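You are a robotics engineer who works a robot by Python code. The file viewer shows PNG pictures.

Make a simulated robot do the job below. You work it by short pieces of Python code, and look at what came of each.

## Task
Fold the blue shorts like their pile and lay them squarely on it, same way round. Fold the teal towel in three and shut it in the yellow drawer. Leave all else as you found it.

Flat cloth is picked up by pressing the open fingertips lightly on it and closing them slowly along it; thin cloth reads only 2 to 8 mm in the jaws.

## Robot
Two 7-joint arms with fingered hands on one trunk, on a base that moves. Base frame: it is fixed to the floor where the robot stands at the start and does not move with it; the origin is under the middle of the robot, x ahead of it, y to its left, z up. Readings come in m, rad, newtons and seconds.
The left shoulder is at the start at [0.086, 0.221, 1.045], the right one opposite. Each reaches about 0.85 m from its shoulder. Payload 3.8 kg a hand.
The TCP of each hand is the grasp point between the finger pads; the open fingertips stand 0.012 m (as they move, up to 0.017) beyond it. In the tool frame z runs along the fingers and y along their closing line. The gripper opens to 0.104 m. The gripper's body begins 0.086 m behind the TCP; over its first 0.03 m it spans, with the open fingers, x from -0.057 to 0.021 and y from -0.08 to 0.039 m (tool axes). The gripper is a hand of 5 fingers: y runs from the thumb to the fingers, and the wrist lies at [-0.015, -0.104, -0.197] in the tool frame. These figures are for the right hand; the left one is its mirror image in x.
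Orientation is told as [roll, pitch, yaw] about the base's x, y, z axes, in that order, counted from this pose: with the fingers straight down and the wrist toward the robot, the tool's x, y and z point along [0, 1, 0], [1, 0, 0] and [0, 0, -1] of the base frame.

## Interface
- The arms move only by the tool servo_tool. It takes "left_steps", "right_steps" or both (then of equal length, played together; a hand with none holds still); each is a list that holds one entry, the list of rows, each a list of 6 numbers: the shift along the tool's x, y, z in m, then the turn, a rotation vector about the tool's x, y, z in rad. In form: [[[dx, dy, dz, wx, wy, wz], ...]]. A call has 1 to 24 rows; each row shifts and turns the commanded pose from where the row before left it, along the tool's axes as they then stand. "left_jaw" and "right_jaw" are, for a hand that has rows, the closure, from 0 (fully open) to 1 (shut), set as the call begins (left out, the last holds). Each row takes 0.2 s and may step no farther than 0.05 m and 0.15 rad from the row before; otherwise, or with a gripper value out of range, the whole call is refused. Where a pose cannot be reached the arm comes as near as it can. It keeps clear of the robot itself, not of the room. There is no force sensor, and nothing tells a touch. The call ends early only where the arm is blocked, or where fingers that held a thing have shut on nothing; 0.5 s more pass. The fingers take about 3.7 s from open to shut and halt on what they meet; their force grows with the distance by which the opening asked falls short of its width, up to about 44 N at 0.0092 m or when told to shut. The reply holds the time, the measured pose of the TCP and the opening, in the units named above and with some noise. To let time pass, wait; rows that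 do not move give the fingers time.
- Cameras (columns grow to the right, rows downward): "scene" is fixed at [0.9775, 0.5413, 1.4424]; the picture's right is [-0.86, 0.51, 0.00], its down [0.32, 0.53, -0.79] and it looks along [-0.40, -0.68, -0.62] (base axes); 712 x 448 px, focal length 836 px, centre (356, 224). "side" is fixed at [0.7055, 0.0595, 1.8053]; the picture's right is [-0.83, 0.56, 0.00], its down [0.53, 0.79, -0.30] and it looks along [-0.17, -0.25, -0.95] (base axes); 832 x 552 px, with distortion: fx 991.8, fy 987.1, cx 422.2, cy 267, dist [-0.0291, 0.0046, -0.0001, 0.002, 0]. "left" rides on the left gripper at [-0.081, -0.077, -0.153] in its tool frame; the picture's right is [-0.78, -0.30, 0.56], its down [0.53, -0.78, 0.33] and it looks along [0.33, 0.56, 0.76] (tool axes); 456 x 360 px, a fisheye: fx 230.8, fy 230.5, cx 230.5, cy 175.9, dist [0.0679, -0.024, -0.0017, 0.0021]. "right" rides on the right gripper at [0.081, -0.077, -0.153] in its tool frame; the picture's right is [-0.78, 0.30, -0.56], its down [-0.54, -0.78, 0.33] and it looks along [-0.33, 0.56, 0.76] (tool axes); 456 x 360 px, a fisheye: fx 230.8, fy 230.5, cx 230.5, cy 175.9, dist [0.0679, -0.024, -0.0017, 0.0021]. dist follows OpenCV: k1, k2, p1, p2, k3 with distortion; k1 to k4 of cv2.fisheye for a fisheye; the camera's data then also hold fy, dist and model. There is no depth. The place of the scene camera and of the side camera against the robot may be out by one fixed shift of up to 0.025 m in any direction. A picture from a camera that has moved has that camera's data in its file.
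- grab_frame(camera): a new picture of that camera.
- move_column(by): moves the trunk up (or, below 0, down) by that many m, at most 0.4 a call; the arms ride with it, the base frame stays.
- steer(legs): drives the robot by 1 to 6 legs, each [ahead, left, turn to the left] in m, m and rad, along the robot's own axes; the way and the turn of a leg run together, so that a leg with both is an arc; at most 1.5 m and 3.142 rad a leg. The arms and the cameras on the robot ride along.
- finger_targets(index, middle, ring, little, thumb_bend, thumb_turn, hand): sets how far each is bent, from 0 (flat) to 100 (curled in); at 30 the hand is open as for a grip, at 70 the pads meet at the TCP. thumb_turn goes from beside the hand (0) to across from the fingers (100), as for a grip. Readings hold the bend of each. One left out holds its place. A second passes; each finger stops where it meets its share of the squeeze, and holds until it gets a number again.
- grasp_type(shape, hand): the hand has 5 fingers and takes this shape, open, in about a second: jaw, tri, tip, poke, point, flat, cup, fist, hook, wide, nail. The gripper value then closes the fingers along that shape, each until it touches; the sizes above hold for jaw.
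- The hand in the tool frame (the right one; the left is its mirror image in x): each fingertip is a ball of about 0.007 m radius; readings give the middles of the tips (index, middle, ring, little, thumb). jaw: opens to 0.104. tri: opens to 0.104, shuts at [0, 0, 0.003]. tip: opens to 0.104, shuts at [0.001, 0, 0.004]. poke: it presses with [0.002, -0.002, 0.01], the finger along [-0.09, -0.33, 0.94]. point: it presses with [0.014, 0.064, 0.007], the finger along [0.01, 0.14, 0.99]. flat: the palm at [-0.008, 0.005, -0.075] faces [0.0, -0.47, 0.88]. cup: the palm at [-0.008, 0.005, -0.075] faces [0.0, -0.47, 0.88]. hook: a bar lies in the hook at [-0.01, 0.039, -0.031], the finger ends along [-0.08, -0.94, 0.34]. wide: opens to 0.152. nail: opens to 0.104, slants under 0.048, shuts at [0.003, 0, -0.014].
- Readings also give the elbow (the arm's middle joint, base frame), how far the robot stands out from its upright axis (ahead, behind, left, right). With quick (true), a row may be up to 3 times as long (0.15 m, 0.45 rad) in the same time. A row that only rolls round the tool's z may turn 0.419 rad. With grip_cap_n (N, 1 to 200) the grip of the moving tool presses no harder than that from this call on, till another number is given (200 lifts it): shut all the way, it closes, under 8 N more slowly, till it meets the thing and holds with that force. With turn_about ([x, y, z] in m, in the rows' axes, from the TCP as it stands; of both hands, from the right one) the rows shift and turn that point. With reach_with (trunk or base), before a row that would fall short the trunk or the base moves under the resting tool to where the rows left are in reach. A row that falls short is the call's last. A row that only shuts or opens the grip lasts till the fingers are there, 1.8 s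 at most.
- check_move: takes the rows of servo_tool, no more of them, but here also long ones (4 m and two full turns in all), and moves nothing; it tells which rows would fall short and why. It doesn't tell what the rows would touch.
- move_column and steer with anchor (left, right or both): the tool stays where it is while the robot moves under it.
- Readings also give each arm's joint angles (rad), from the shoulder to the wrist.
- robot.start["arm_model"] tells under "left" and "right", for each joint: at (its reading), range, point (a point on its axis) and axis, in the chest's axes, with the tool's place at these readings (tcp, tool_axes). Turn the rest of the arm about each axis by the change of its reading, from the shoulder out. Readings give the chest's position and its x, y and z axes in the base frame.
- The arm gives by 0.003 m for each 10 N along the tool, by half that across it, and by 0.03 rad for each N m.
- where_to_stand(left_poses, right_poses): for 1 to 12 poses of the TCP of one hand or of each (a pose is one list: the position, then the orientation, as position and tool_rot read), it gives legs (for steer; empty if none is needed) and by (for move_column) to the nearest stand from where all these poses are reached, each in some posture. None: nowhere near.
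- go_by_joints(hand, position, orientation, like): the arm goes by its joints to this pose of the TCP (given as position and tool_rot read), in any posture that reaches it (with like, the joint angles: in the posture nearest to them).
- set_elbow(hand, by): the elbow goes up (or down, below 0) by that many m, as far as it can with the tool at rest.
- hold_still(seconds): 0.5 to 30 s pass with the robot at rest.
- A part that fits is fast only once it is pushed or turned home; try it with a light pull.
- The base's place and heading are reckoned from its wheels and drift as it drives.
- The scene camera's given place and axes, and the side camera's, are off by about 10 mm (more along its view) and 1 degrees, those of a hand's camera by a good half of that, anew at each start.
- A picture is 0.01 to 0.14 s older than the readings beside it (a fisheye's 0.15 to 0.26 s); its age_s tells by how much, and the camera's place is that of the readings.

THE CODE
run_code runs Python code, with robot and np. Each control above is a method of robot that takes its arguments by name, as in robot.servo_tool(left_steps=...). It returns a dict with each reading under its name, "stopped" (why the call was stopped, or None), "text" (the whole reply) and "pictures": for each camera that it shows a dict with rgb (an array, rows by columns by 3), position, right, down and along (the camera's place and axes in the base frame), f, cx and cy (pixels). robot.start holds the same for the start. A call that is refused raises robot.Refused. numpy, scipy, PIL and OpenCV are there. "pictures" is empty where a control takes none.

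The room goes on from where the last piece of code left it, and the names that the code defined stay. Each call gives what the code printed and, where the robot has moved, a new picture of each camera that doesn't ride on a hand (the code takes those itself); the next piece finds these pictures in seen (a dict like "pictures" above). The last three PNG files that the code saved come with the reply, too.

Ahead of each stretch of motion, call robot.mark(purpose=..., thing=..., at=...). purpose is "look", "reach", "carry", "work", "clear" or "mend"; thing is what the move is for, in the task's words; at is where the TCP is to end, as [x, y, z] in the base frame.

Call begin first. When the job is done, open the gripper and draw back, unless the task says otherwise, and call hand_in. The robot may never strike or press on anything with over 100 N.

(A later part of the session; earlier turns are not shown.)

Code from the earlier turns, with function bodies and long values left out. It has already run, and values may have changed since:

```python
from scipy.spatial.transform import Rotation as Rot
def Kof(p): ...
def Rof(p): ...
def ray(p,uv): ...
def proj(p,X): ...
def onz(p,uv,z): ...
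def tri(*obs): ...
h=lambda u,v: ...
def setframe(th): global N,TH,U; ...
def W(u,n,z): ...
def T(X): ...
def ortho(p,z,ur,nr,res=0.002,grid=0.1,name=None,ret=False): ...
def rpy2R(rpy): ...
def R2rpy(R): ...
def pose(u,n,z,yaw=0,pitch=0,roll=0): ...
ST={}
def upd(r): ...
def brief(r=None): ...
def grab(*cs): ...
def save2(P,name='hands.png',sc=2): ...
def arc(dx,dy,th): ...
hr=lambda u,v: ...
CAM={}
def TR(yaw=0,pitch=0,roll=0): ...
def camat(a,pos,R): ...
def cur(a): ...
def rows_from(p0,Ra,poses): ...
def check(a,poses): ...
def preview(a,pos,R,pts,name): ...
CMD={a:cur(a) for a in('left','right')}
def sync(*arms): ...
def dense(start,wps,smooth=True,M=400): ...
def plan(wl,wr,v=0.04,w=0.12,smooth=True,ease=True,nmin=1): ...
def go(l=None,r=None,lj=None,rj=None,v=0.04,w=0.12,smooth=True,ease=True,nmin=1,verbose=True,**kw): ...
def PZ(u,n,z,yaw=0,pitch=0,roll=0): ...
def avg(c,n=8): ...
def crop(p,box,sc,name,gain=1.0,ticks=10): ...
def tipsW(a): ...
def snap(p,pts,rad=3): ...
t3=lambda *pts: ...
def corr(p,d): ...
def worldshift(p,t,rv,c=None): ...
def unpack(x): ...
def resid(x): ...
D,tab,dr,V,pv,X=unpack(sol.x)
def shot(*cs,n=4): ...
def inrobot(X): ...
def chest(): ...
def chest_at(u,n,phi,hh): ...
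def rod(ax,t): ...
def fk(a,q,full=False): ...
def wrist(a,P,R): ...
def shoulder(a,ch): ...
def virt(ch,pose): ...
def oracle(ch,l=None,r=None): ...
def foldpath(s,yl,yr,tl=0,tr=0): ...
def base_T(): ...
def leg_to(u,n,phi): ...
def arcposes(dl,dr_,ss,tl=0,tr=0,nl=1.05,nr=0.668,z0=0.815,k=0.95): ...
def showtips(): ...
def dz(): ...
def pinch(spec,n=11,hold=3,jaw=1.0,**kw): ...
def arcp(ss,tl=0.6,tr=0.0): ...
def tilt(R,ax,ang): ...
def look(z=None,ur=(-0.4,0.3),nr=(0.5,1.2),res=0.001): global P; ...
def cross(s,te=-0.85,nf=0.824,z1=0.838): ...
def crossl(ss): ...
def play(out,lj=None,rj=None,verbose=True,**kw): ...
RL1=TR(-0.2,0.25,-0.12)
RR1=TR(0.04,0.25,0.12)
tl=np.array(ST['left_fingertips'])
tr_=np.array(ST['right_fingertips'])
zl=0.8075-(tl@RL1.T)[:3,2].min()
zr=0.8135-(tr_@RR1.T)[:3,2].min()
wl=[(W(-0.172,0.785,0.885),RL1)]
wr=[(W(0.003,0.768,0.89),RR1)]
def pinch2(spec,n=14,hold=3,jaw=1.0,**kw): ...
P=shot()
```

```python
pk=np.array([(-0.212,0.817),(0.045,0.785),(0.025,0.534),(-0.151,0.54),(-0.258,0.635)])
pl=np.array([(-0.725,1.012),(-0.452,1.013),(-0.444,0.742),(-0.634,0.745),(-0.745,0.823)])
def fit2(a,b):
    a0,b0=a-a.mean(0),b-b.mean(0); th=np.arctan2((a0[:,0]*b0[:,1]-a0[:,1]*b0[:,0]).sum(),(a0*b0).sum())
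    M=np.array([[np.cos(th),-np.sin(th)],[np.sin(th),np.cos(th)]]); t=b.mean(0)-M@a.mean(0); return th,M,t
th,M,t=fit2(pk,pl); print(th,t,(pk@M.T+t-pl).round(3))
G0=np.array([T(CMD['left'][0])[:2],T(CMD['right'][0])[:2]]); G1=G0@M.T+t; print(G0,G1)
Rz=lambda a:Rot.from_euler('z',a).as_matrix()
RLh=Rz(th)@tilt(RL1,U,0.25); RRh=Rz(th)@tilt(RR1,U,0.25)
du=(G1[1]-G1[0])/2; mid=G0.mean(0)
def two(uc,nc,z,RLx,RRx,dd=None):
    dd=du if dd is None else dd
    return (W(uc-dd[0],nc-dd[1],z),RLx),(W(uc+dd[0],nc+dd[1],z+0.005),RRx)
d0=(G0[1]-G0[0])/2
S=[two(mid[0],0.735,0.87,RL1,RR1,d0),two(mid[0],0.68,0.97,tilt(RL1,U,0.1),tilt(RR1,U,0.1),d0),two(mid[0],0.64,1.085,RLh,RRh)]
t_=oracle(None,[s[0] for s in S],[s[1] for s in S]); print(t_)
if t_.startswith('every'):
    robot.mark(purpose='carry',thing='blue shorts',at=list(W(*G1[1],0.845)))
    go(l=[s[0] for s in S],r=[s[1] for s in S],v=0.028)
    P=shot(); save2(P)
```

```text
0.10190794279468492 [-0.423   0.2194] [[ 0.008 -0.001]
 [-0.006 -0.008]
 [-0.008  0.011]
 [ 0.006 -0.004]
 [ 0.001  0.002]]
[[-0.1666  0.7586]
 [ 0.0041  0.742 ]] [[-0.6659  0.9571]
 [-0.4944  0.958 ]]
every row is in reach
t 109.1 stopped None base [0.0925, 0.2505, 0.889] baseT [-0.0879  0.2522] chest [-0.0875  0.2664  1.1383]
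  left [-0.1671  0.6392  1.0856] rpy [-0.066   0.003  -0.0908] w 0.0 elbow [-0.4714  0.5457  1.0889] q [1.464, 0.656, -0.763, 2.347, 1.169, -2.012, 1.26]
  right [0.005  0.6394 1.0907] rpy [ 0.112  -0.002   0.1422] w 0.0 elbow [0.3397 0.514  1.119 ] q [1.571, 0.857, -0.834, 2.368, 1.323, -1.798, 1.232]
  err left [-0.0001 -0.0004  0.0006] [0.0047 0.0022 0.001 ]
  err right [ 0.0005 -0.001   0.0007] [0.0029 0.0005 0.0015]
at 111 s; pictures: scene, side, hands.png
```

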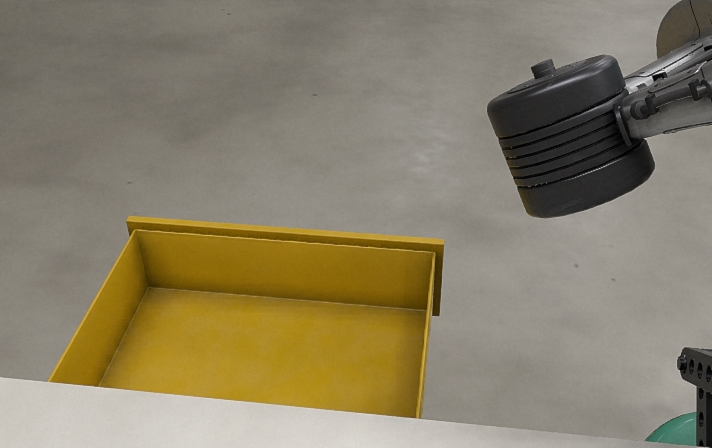

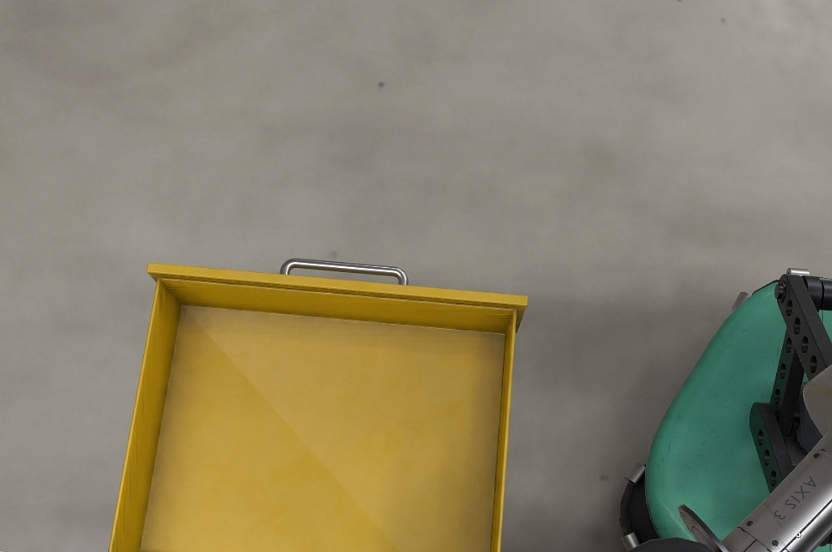

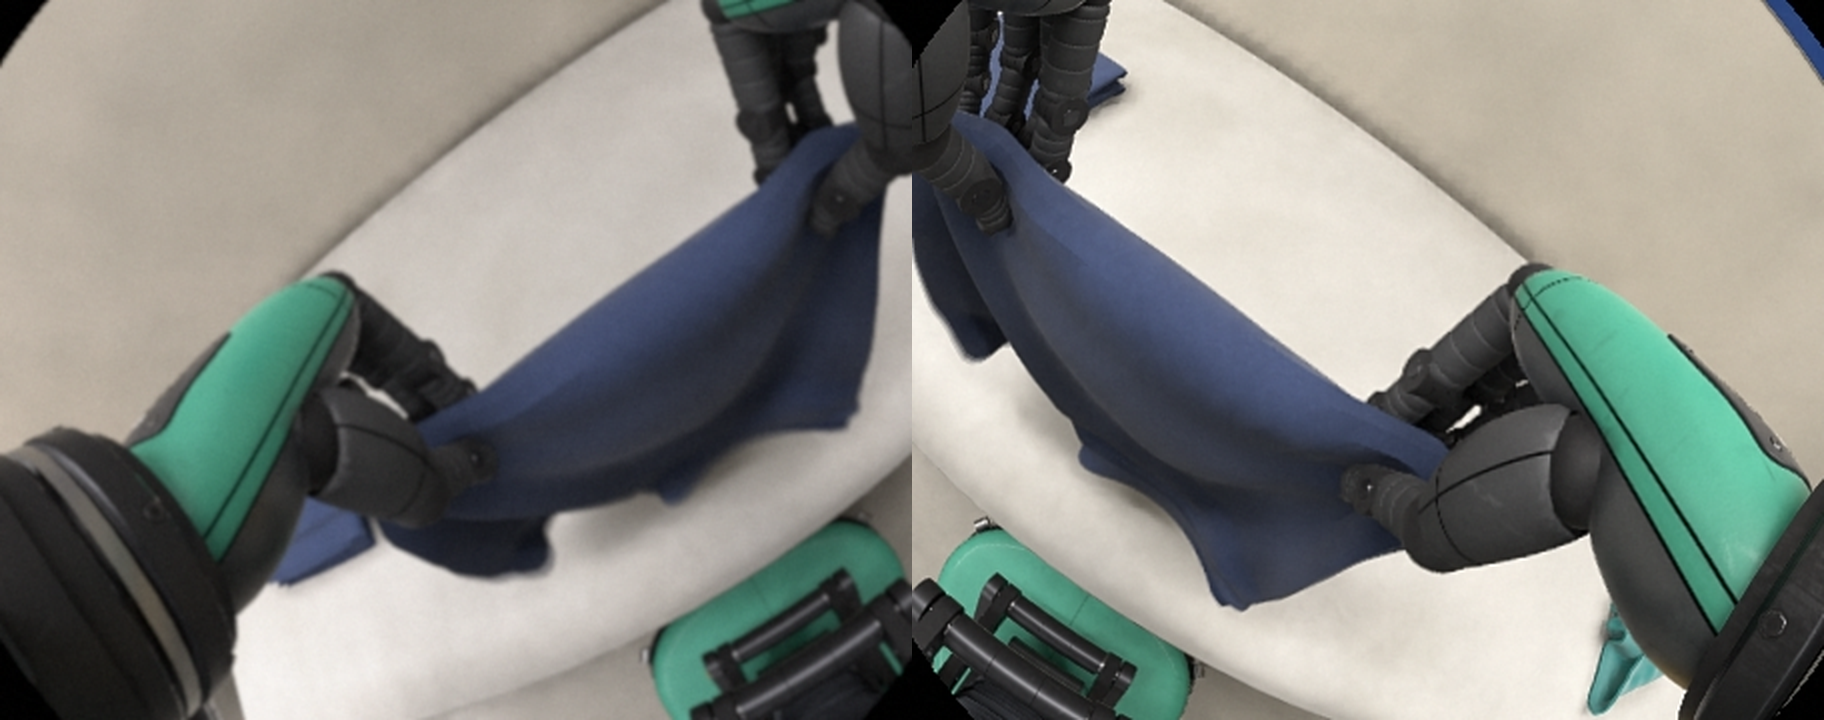

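```python
brief(); P=shot(); save2(P)
for nm,a,b in [('waist right',(846,428),(1243,607)),('waist left',(668,503),(1082,462)),('hem left',(545,568),(980,358))]:
    X,e=tri((P['left'],h(*a)),(P['right'],hr(*b))); print(nm,T(X),e)
print('pile waist left',T(onz(P['left'],[h(272,582)],0.822)),'pile far right',T(onz(P['right'],[hr(1126,72)],0.822)))
print('edge',T(onz(P['left'],[h(450,708),h(880,480)],0.801)),T(onz(P['right'],[hr(930,484),hr(1290,690)],0.801)))
print(G1,mid,du,th)
```

```text
t 109.1 stopped None base [0.0925, 0.2505, 0.889] baseT [-0.0879  0.2522] chest [-0.0875  0.2664  1.1383]
  left [-0.1671  0.6392  1.0856] rpy [-0.066   0.003  -0.0908] w 0.0 elbow [-0.4714  0.5457  1.0889] q [1.464, 0.656, -0.763, 2.347, 1.169, -2.012, 1.26]
  right [0.005  0.6394 1.0907] rpy [ 0.112  -0.002   0.1422] w 0.0 elbow [0.3397 0.514  1.119 ] q [1.571, 0.857, -0.834, 2.368, 1.323, -1.798, 1.232]
waist right [0.0848 0.5723 0.6944] [0.0022, 0.0022]
waist left [-0.1221  0.5982  0.8588] [0.0023, 0.0023]
hem left [-0.2315  0.6022  0.8838] [0.0005, 0.0005]
pile waist left [[-0.6264  0.7422  0.822 ]] pile far right [[-0.4587  1.0001  0.822 ]]
edge [[-0.425   0.5159  0.801 ]
 [ 0.0474  0.5107  0.801 ]] [[-0.2329  0.4936  0.801 ]
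 [ 0.1357  0.5235  0.801 ]]
[[-0.6659  0.9571]
 [-0.4944  0.958 ]] [-0.0812  0.7503] [0.0857 0.0005] 0.10190794279468492
at 111 s; pictures: hands.png
```

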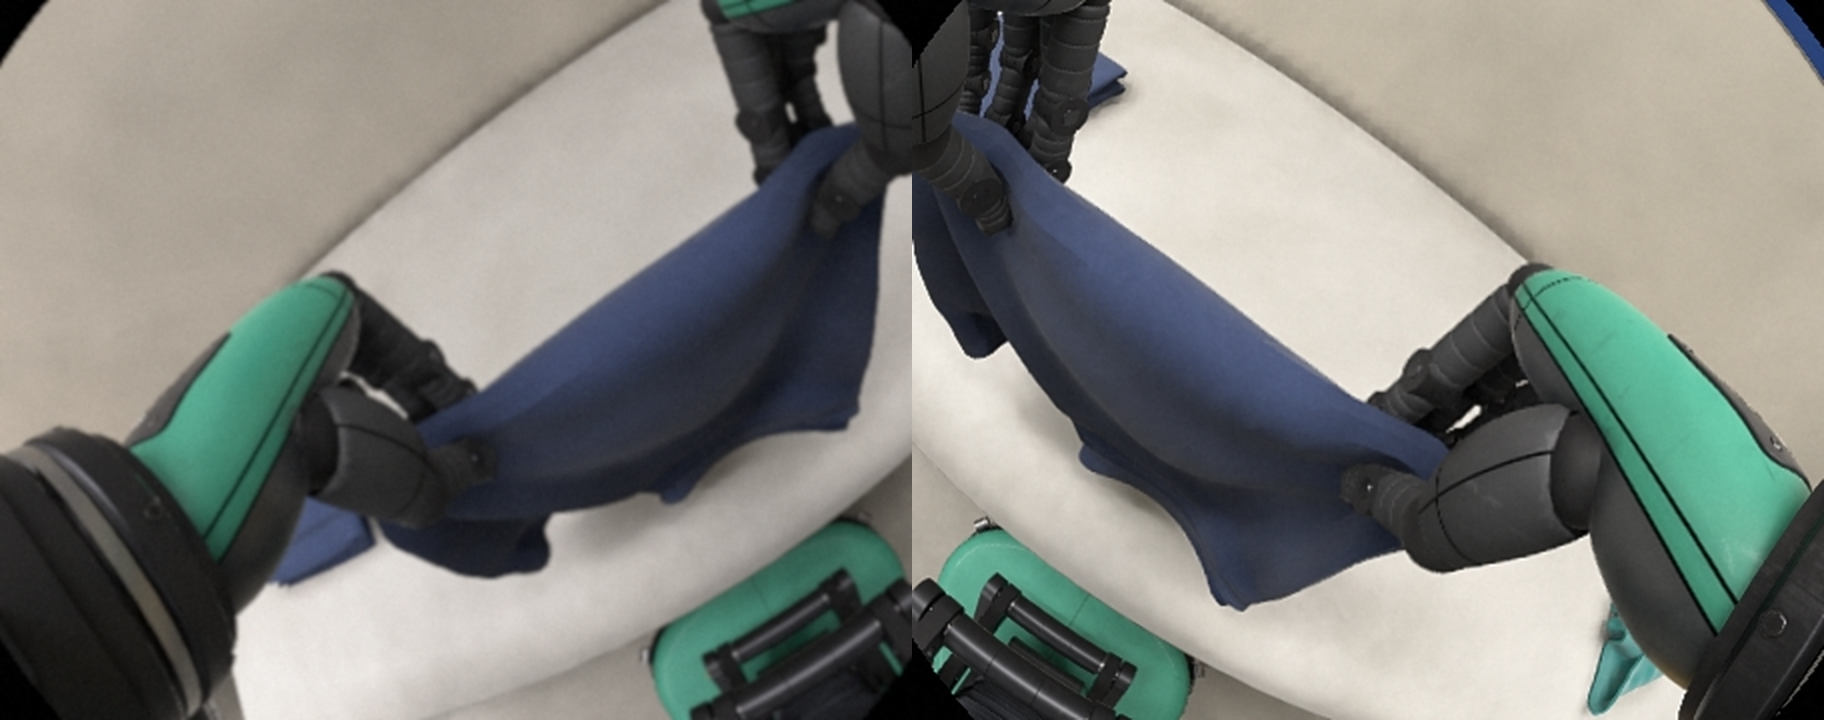

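```python
for z in (0.1,0.2):
    print(z,inrobot(onz(P['left'],[h(645,655),h(665,628),h(740,575),h(830,520),h(868,520),h(905,560),h(660,715)],z))[:,:2].round(3).tolist())
    print(z,inrobot(onz(P['right'],[hr(980,520),hr(945,555),hr(1020,535),hr(1100,590),hr(1180,640),hr(1200,668),hr(1190,705)],z))[:,:2].round(3).tolist())
for z in (0.68,0.73): print(z,inrobot(onz(P['left'],[h(716,690),h(880,580)],z))[:,:2].round(3).tolist())
crop(V['S0r'],(190,0,300,60),10,'a.png',1.6,10)
ch=chest_at(-0.48,0.32,0.08,1.138)
uc,nc=G1.mean(0)
S=[two(uc,0.71,1.075,RLh,RRh),two(uc,0.80,0.985,tilt(RLh,U,-0.08),tilt(RRh,U,-0.08)),two(uc,nc,0.845,tilt(RLh,U,-0.25),tilt(RRh,U,-0.25)),two(uc,nc+0.03,0.86,tilt(RLh,U,-0.25),tilt(RRh,U,-0.25))]
print([[round(float(np.linalg.norm(wrist(a,*s[i])-shoulder(a,ch))),3) for s in S] for i,a in enumerate(('left','right'))])
print(oracle(ch,[s[0] for s in S],[s[1] for s in S]))
```

```text
0.1 [[0.147, 0.29], [0.183, 0.219], [0.202, 0.013], [0.187, -0.222], [0.132, -0.296], [0.0, -0.321], [-0.003, 0.323]]
0.1 [[0.147, 0.291], [0.027, 0.313], [0.18, 0.196], [0.188, -0.019], [0.187, -0.229], [0.151, -0.3], [0.06, -0.322]]
0.2 [[0.161, 0.266], [0.194, 0.201], [0.211, 0.013], [0.197, -0.202], [0.147, -0.269], [0.026, -0.292], [0.023, 0.296]]
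0.2 [[0.161, 0.262], [0.052, 0.282], [0.192, 0.175], [0.199, -0.021], [0.198, -0.212], [0.165, -0.277], [0.082, -0.297]]
0.68 [[0.15, 0.098], [0.154, -0.117]]
0.73 [[0.163, 0.09], [0.167, -0.105]]
[[0.287, 0.361, 0.554, 0.582], [0.316, 0.375, 0.551, 0.578]]
every row is in reach
at 111 s; pictures: scene, side, a.png
```

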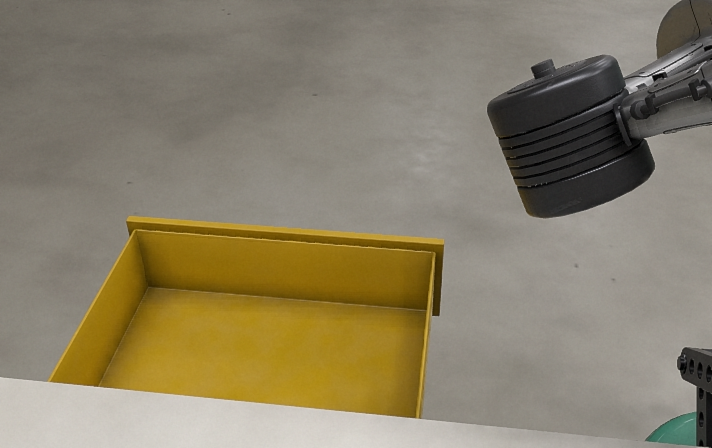

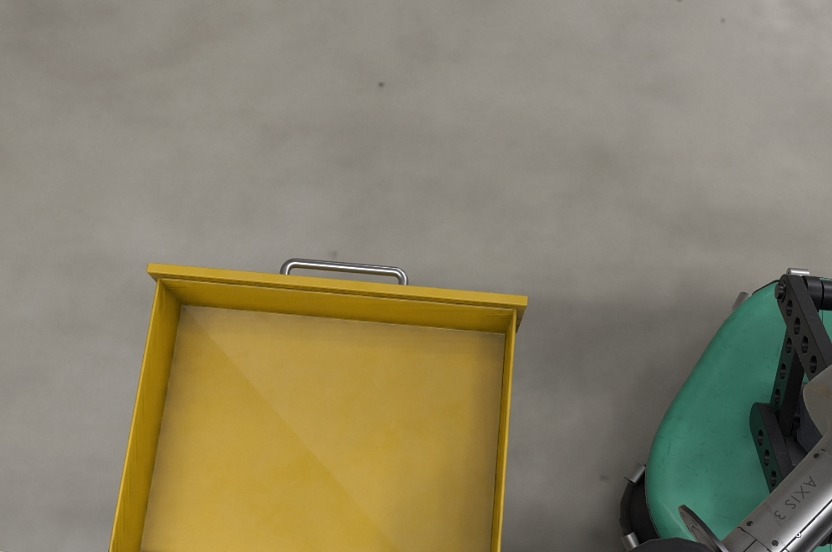

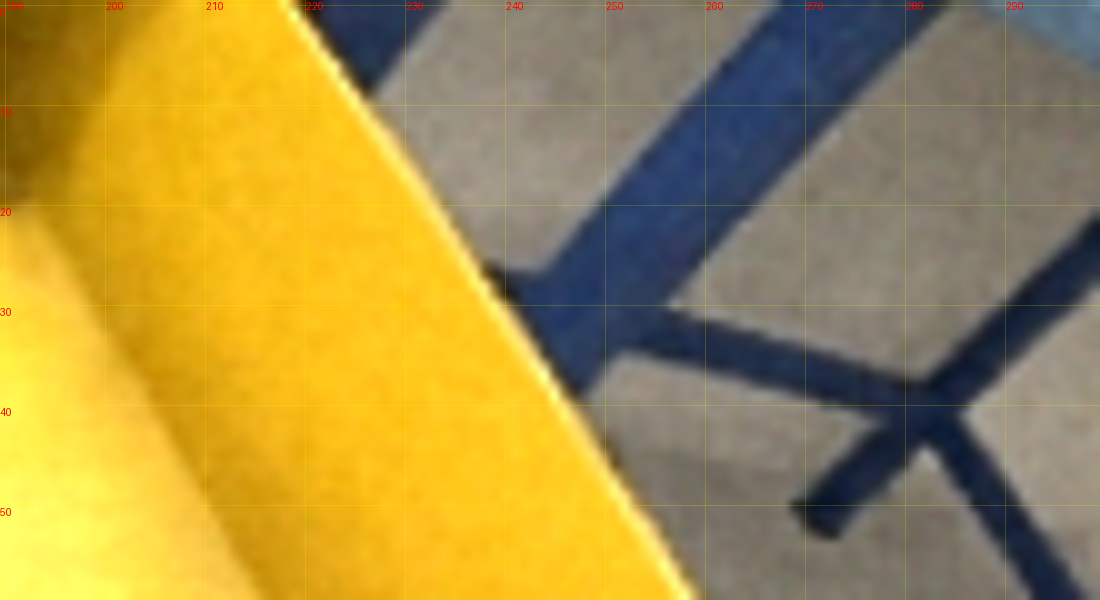

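```python
robot.mark(purpose='carry',thing='blue shorts',at=list(W(*G1[1],0.845)))
r=upd(robot.steer(legs=[leg_to(-0.545,0.312,0.007)])); brief(); sync()
look(z=0.822,ur=(-0.85,-0.25),nr=(0.45,1.15),res=0.001)
```

```text
t 114.4 stopped None base [-0.2238, 0.5911, 0.889] baseT [-0.5486  0.314 ] chest [-0.546   0.3264  1.1382]
  left [-0.6271  0.6991  1.0853] rpy [-0.068   0.005  -0.0898] w 0.0 elbow [-0.9326  0.6037  1.088 ] q [1.461, 0.658, -0.759, 2.347, 1.171, -2.011, 1.258]
  right [-0.4553  0.7005  1.0904] rpy [ 0.113  -0.002   0.1462] w 0.0 elbow [-0.121   0.5762  1.1189] q [1.571, 0.857, -0.834, 2.367, 1.321, -1.798, 1.23]
at 116 s; pictures: scene, side, hands.png, o.png
```

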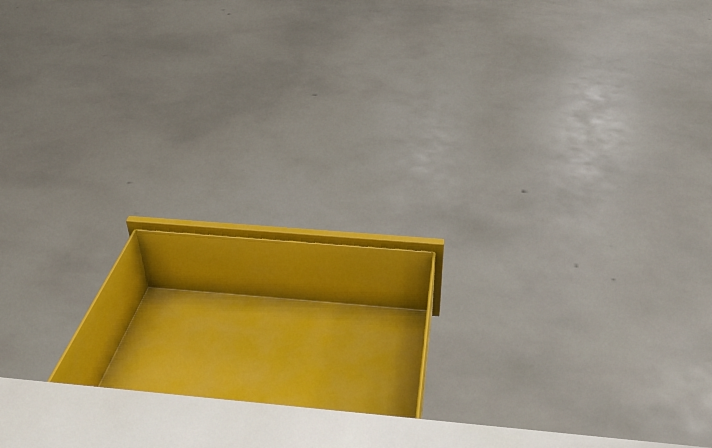

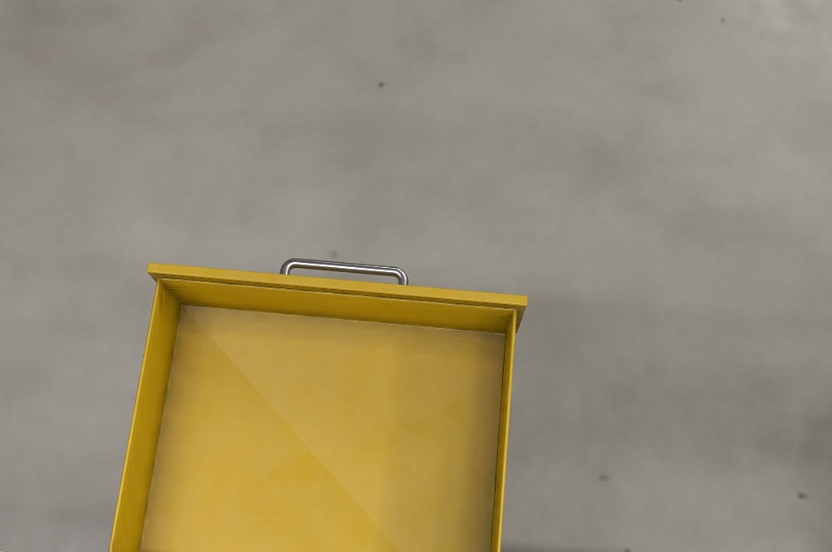

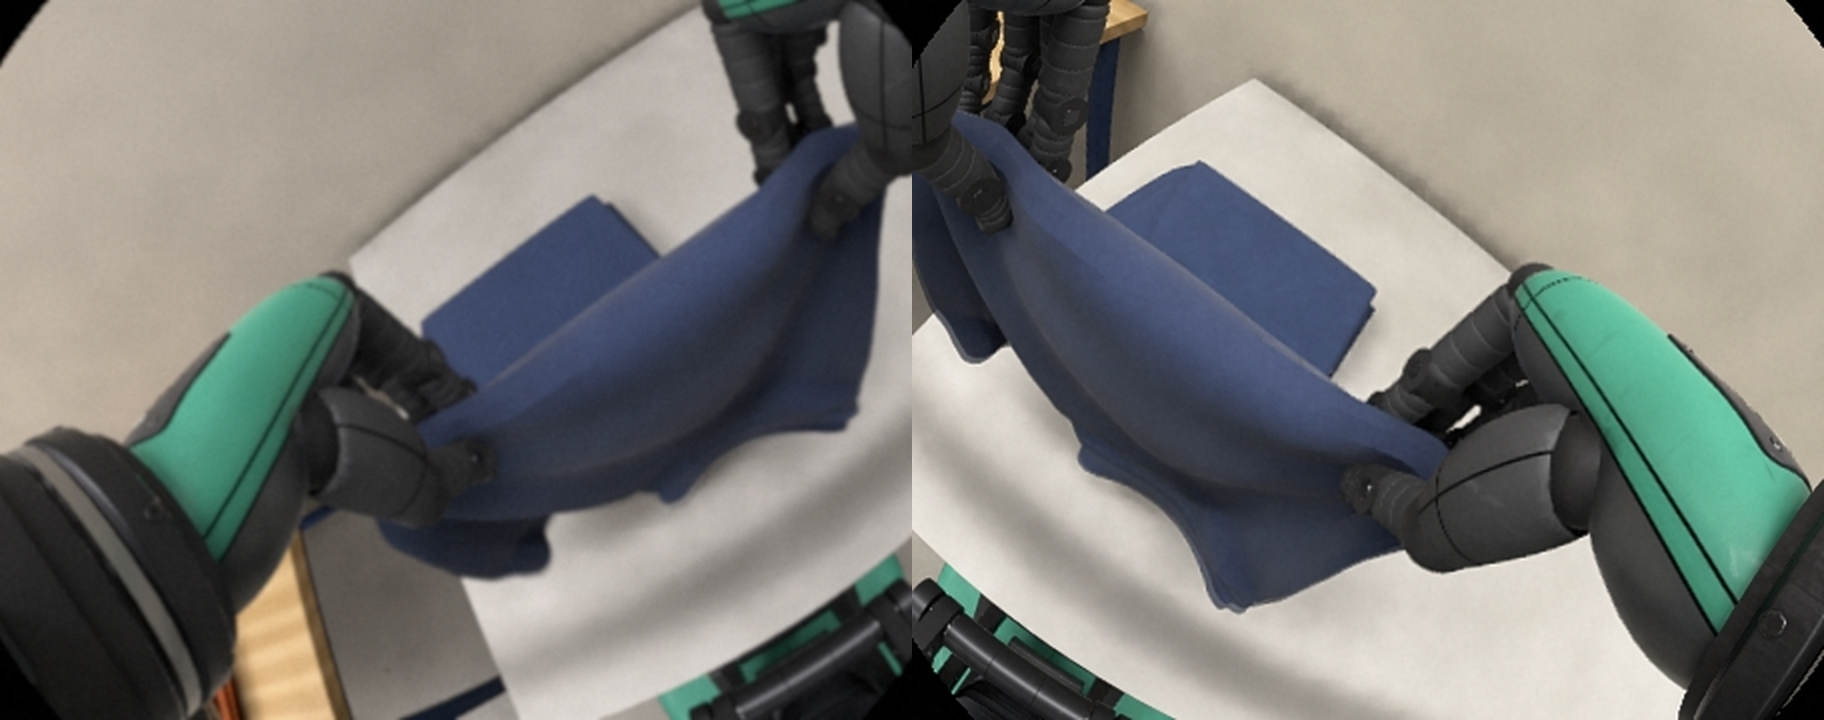

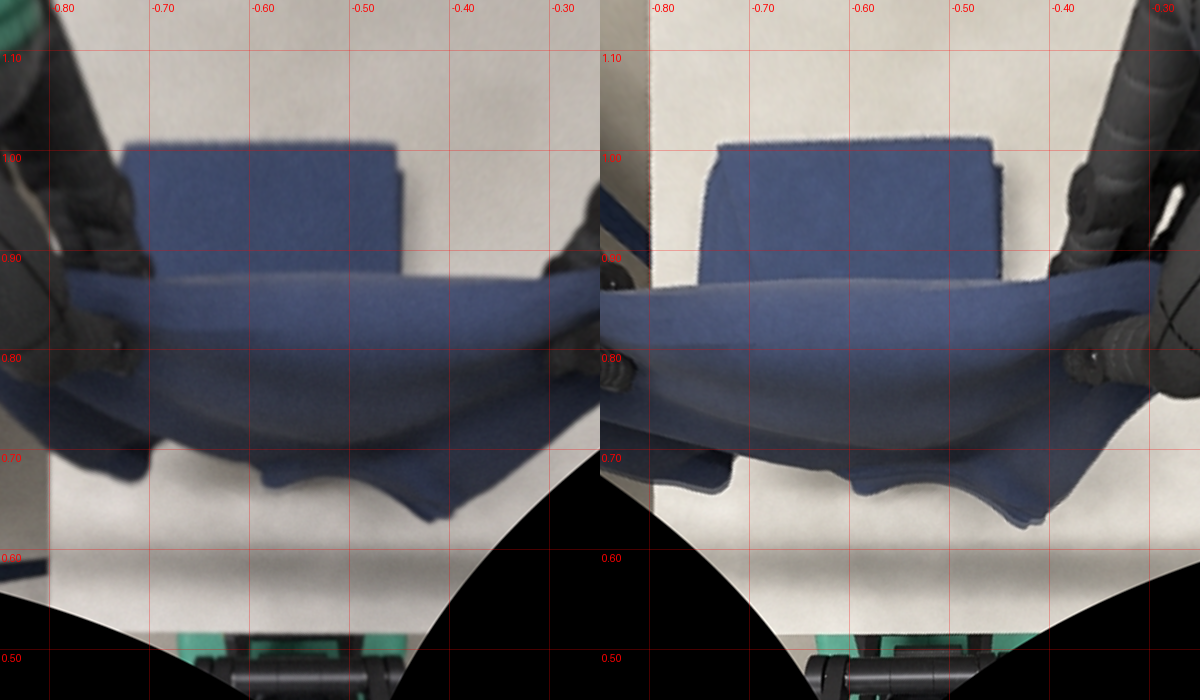

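```python
uc,nc=-0.584,0.954
def lay(n,z,p): return two(uc,n,z,tilt(RLh,U,-p),tilt(RRh,U,-p))
S=[lay(0.755,1.066,0.0),lay(0.83,0.982,0.08),lay(0.90,0.902,0.17),lay(0.925,0.876,0.2)]
t_=oracle(None,[s[0] for s in S],[s[1] for s in S]); print(t_)
if t_.startswith('every'):
    go(l=[s[0] for s in S],r=[s[1] for s in S],v=0.024)
    look(z=0.83,ur=(-0.85,-0.25),nr=(0.6,1.15),res=0.001)
```

```text
every row is in reach
t 119.3 stopped None base [-0.2241, 0.5913, 0.889] baseT [-0.5489  0.3139] chest [-0.5475  0.3259  1.1385]
  left [-0.6703  0.9238  0.8765] rpy [-0.087   0.208  -0.0978] w 0.0 elbow [-0.9074  0.6063  1.043 ] q [1.325, 0.576, -1.108, 1.433, 0.995, -1.349, 0.686]
  right [-0.5018  0.9248  0.8812] rpy [0.136  0.199  0.1462] w 0.0 elbow [-0.2275  0.6301  1.0489] q [1.379, 0.443, -1.173, 1.372, 1.007, -1.316, 0.761]
  err left [-0.0006 -0.0008  0.0005] [-0.0012  0.0046 -0.0045]
  err right [-0.0036 -0.0006  0.0002] [-0.002  -0.0017  0.0032]
at 119 s; pictures: scene, side, hands.png, o.png
```

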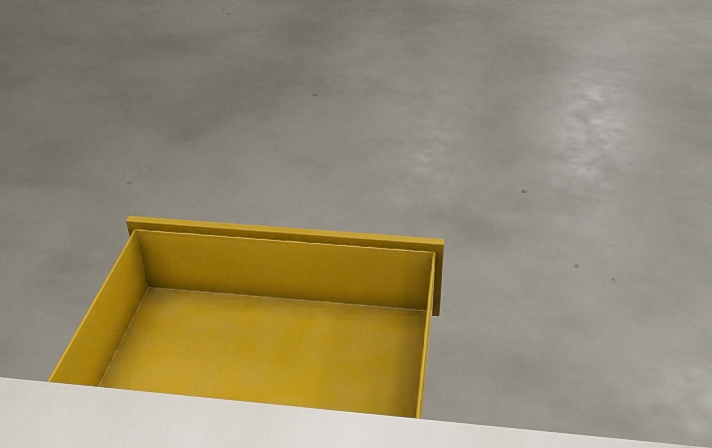

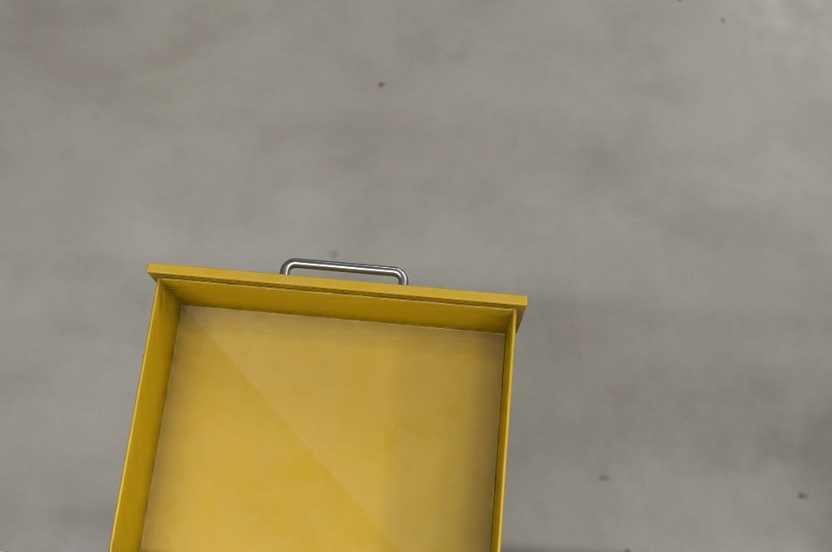

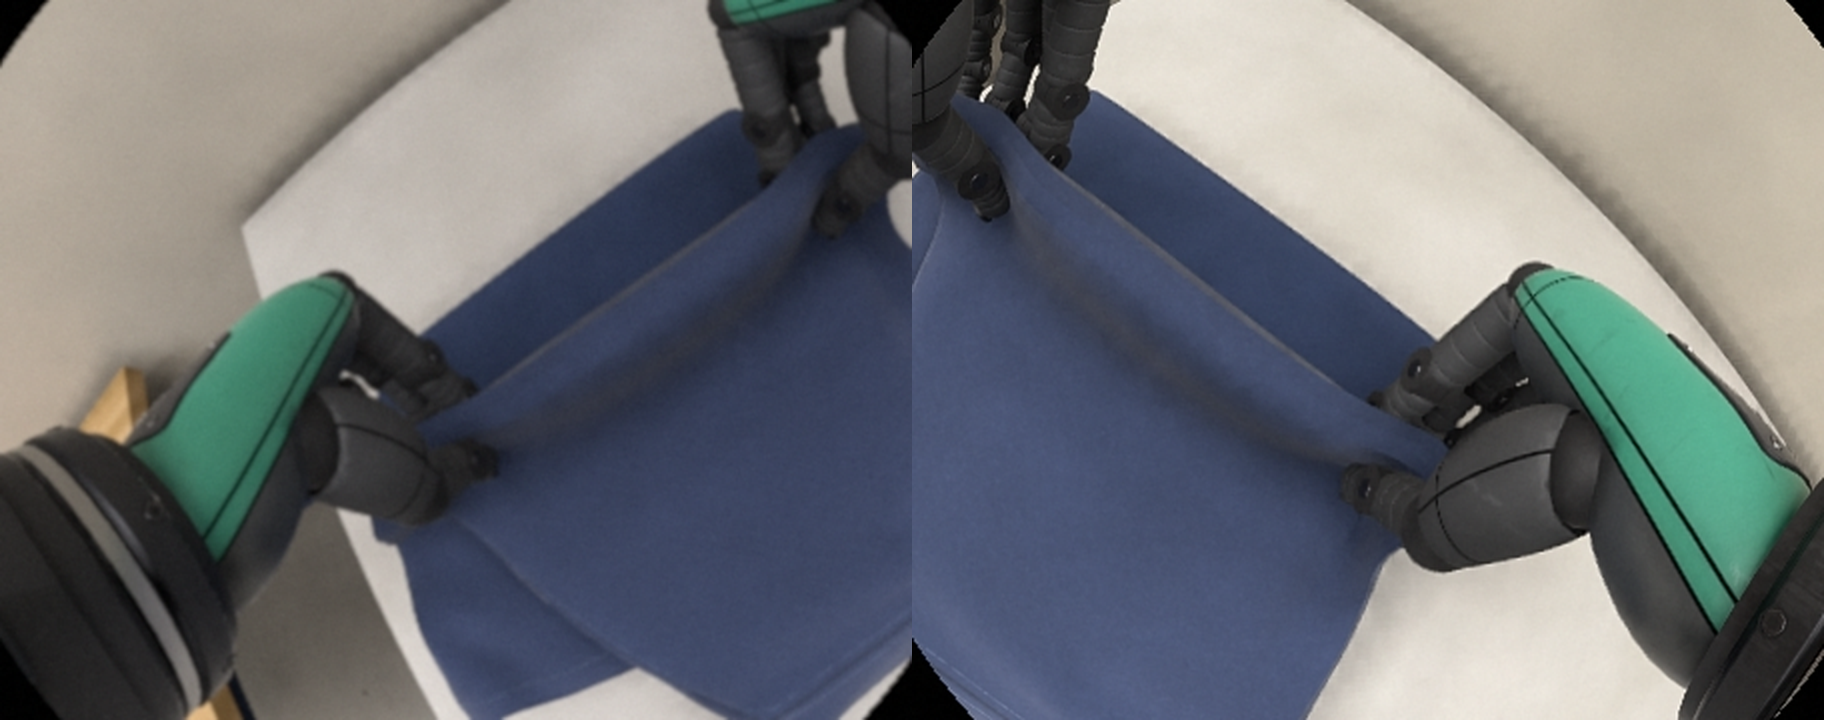

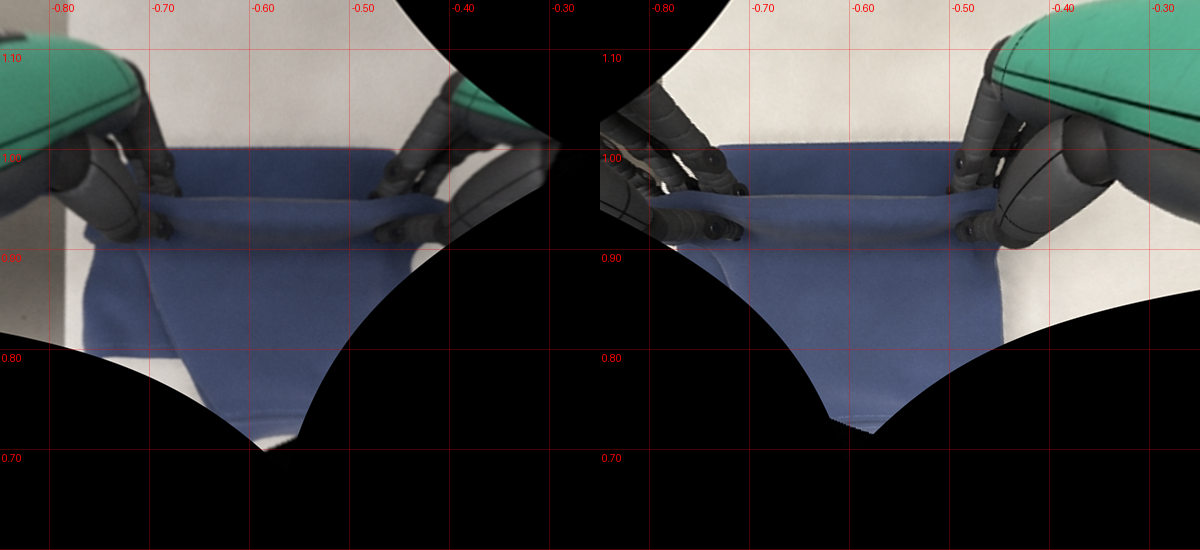

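```python
uc=-0.581
S=[lay(0.948,0.856,0.25),lay(0.958,0.845,0.27)]
go(l=[s[0] for s in S],r=[s[1] for s in S],v=0.014); showtips()
look(z=0.83,ur=(-0.85,-0.25),nr=(0.6,1.15),res=0.001)
```

```text
t 120.7 stopped None base [-0.2242, 0.5913, 0.889] baseT [-0.549   0.3139] chest [-0.5478  0.3236  1.1387]
  left [-0.6667  0.9559  0.8491] rpy [-0.099   0.276  -0.0958] w 0.0 elbow [-0.8643  0.6263  1.043 ] q [1.354, 0.417, -1.114, 1.114, 1.028, -1.307, 0.545]
  right [-0.5003  0.9565  0.855 ] rpy [0.155  0.267  0.1502] w 0.0 elbow [-0.2663  0.6412  1.0489] q [1.393, 0.307, -1.162, 1.052, 1.065, -1.269, 0.595]
  err left [ 0.     -0.0017  0.0041] [-0.0036 -0.0002  0.0003]
  err right [-0.0051 -0.002   0.005 ] [0.0034 0.0048 0.0027]
left [68.0, 70.0, 71.0, 72.0, 67.0, 100.0] 
 [[-0.6585, 0.9595, 0.8438], [-0.677, 0.9594, 0.8427], [-0.6948, 0.9582, 0.8473], [-0.7104, 0.9628, 0.8556], [-0.6671, 0.944, 0.8496]]
right [68.0, 71.0, 71.0, 46.0, 65.0, 100.0] 
 [[-0.5081, 0.959, 0.8499], [-0.4886, 0.9587, 0.8487], [-0.4728, 0.9605, 0.8491], [-0.4625, 1.0001, 0.8492], [-0.4997, 0.9433, 0.857]]
at 121 s; pictures: scene, side, hands.png, o.png
```

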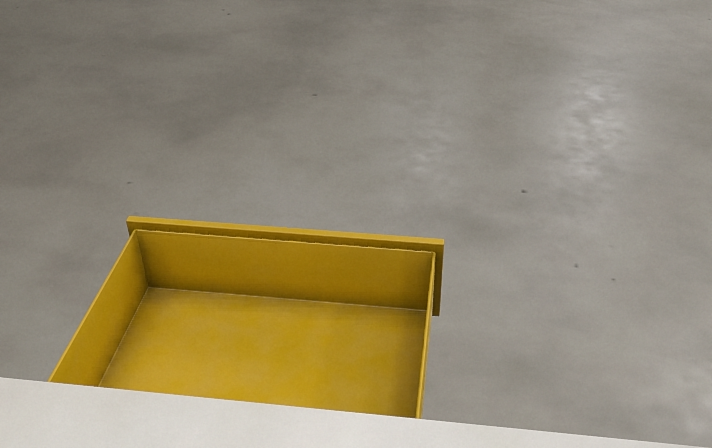

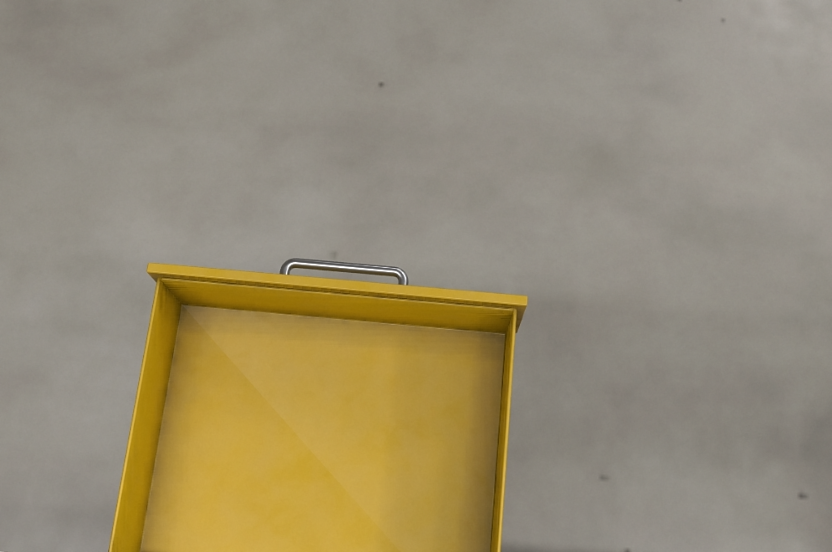

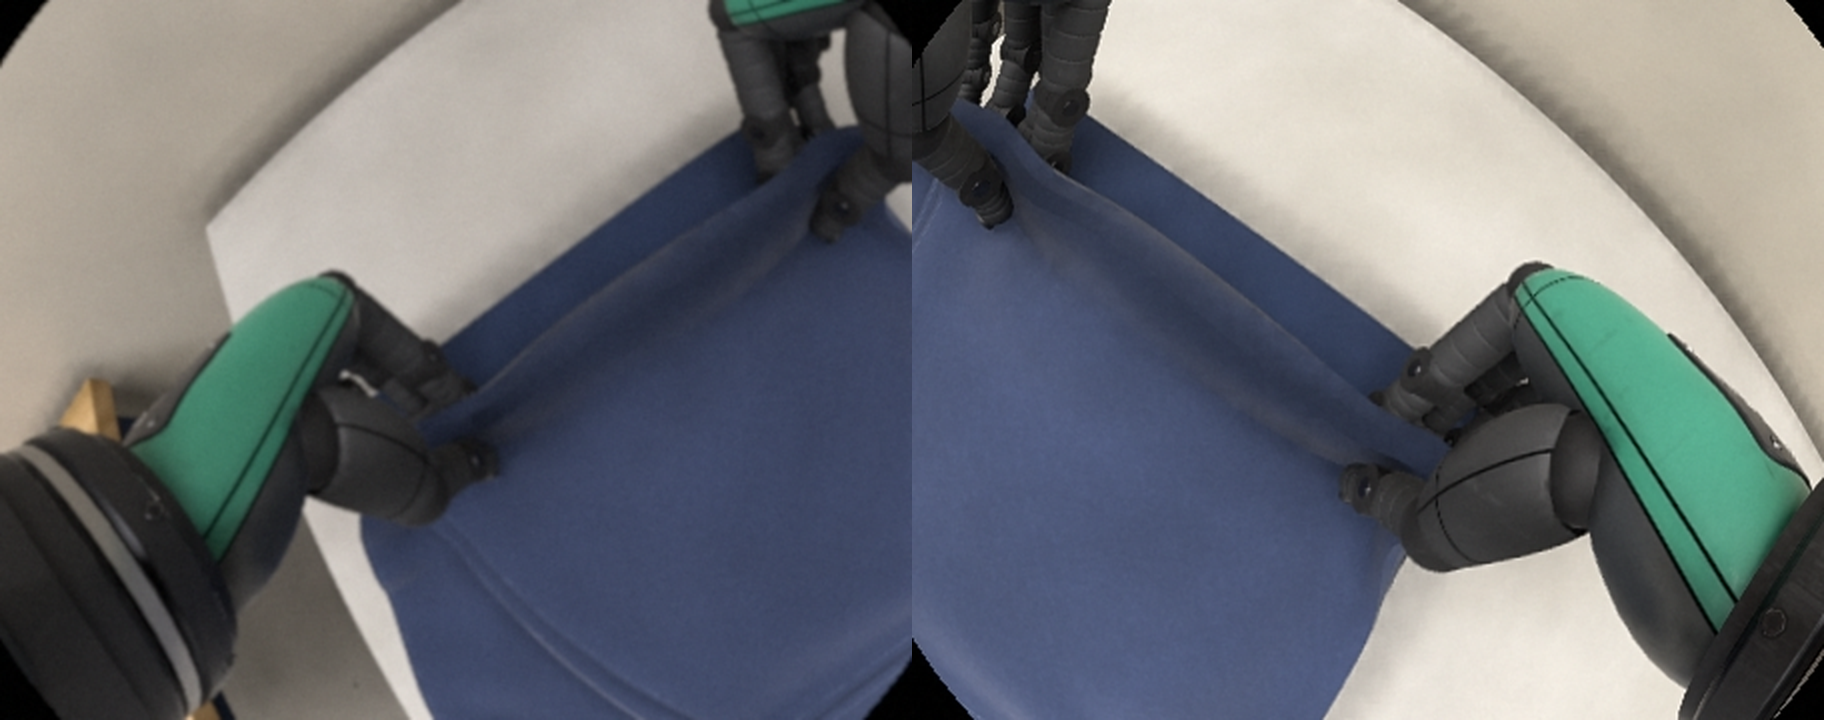

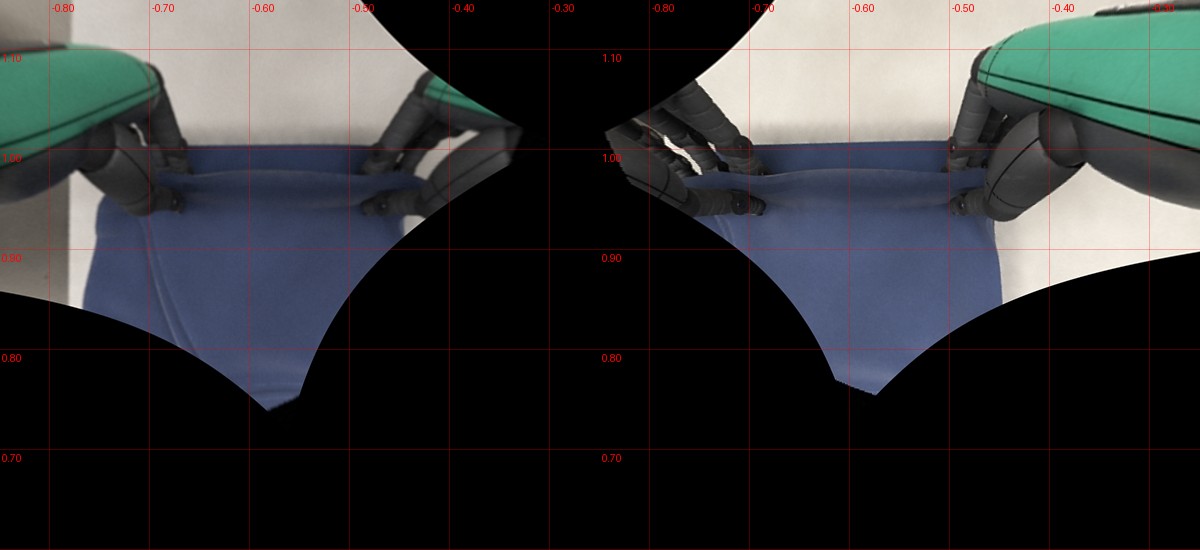

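```python
robot.mark(purpose='clear',thing='blue shorts',at=list(W(-0.45,0.9,1.0)))
prof=[(0.958,0.853),(0.959,0.856),(0.961,0.858),(0.963,0.860),(0.966,0.861),(0.969,0.862),(0.972,0.863),(0.975,0.864),(0.978,0.865),(0.981,0.866),(0.984,0.867),(0.986,0.868)]
S=[lay(n,z,0.27) for n,z in prof]
print(oracle(None,[S[-1][0],lay(0.995,0.93,0.2)[0]],[S[-1][1],lay(0.995,0.93,0.2)[1]]))
play({'left':[s[0] for s in S],'right':[s[1] for s in S]},lj=0.3,rj=0.3); showtips()
P=shot(); save2(P)
```

```text
every row is in reach
t 123.8 stopped None base [-0.2241, 0.5913, 0.889] baseT [-0.5489  0.3139] chest [-0.5478  0.326   1.1386]
  left [-0.6685  0.9853  0.8684] rpy [-0.096   0.276  -0.0928] w 0.0745 elbow [-0.8381  0.6401  1.0609] q [1.428, 0.323, -1.094, 0.92, 1.04, -1.311, 0.45]
  right [-0.4967  0.9863  0.8729] rpy [0.152  0.27   0.1462] w 0.0711 elbow [-0.295   0.6508  1.069 ] q [1.464, 0.206, -1.134, 0.833, 1.086, -1.269, 0.48]
  err left [-0.0018 -0.0003  0.0004] [-0.0015  0.0018  0.0025]
  err right [-0.0014 -0.0001 -0.0001] [-0.0006  0.0039 -0.0005]
left [42.0, 42.0, 42.0, 42.0, 41.0, 99.0] 
 [[-0.6585, 1.025, 0.854], [-0.675, 1.0273, 0.8517], [-0.6922, 1.0292, 0.854], [-0.7075, 1.0347, 0.8651], [-0.6724, 0.9415, 0.8778]]
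right [42.0, 42.0, 42.0, 43.0, 43.0, 99.0] 
 [[-0.5091, 1.0258, 0.8584], [-0.4921, 1.0275, 0.8569], [-0.4761, 1.031, 0.8569], [-0.4593, 1.0374, 0.8669], [-0.4898, 0.9428, 0.8825]]
at 124 s; pictures: scene, side, hands.png
```

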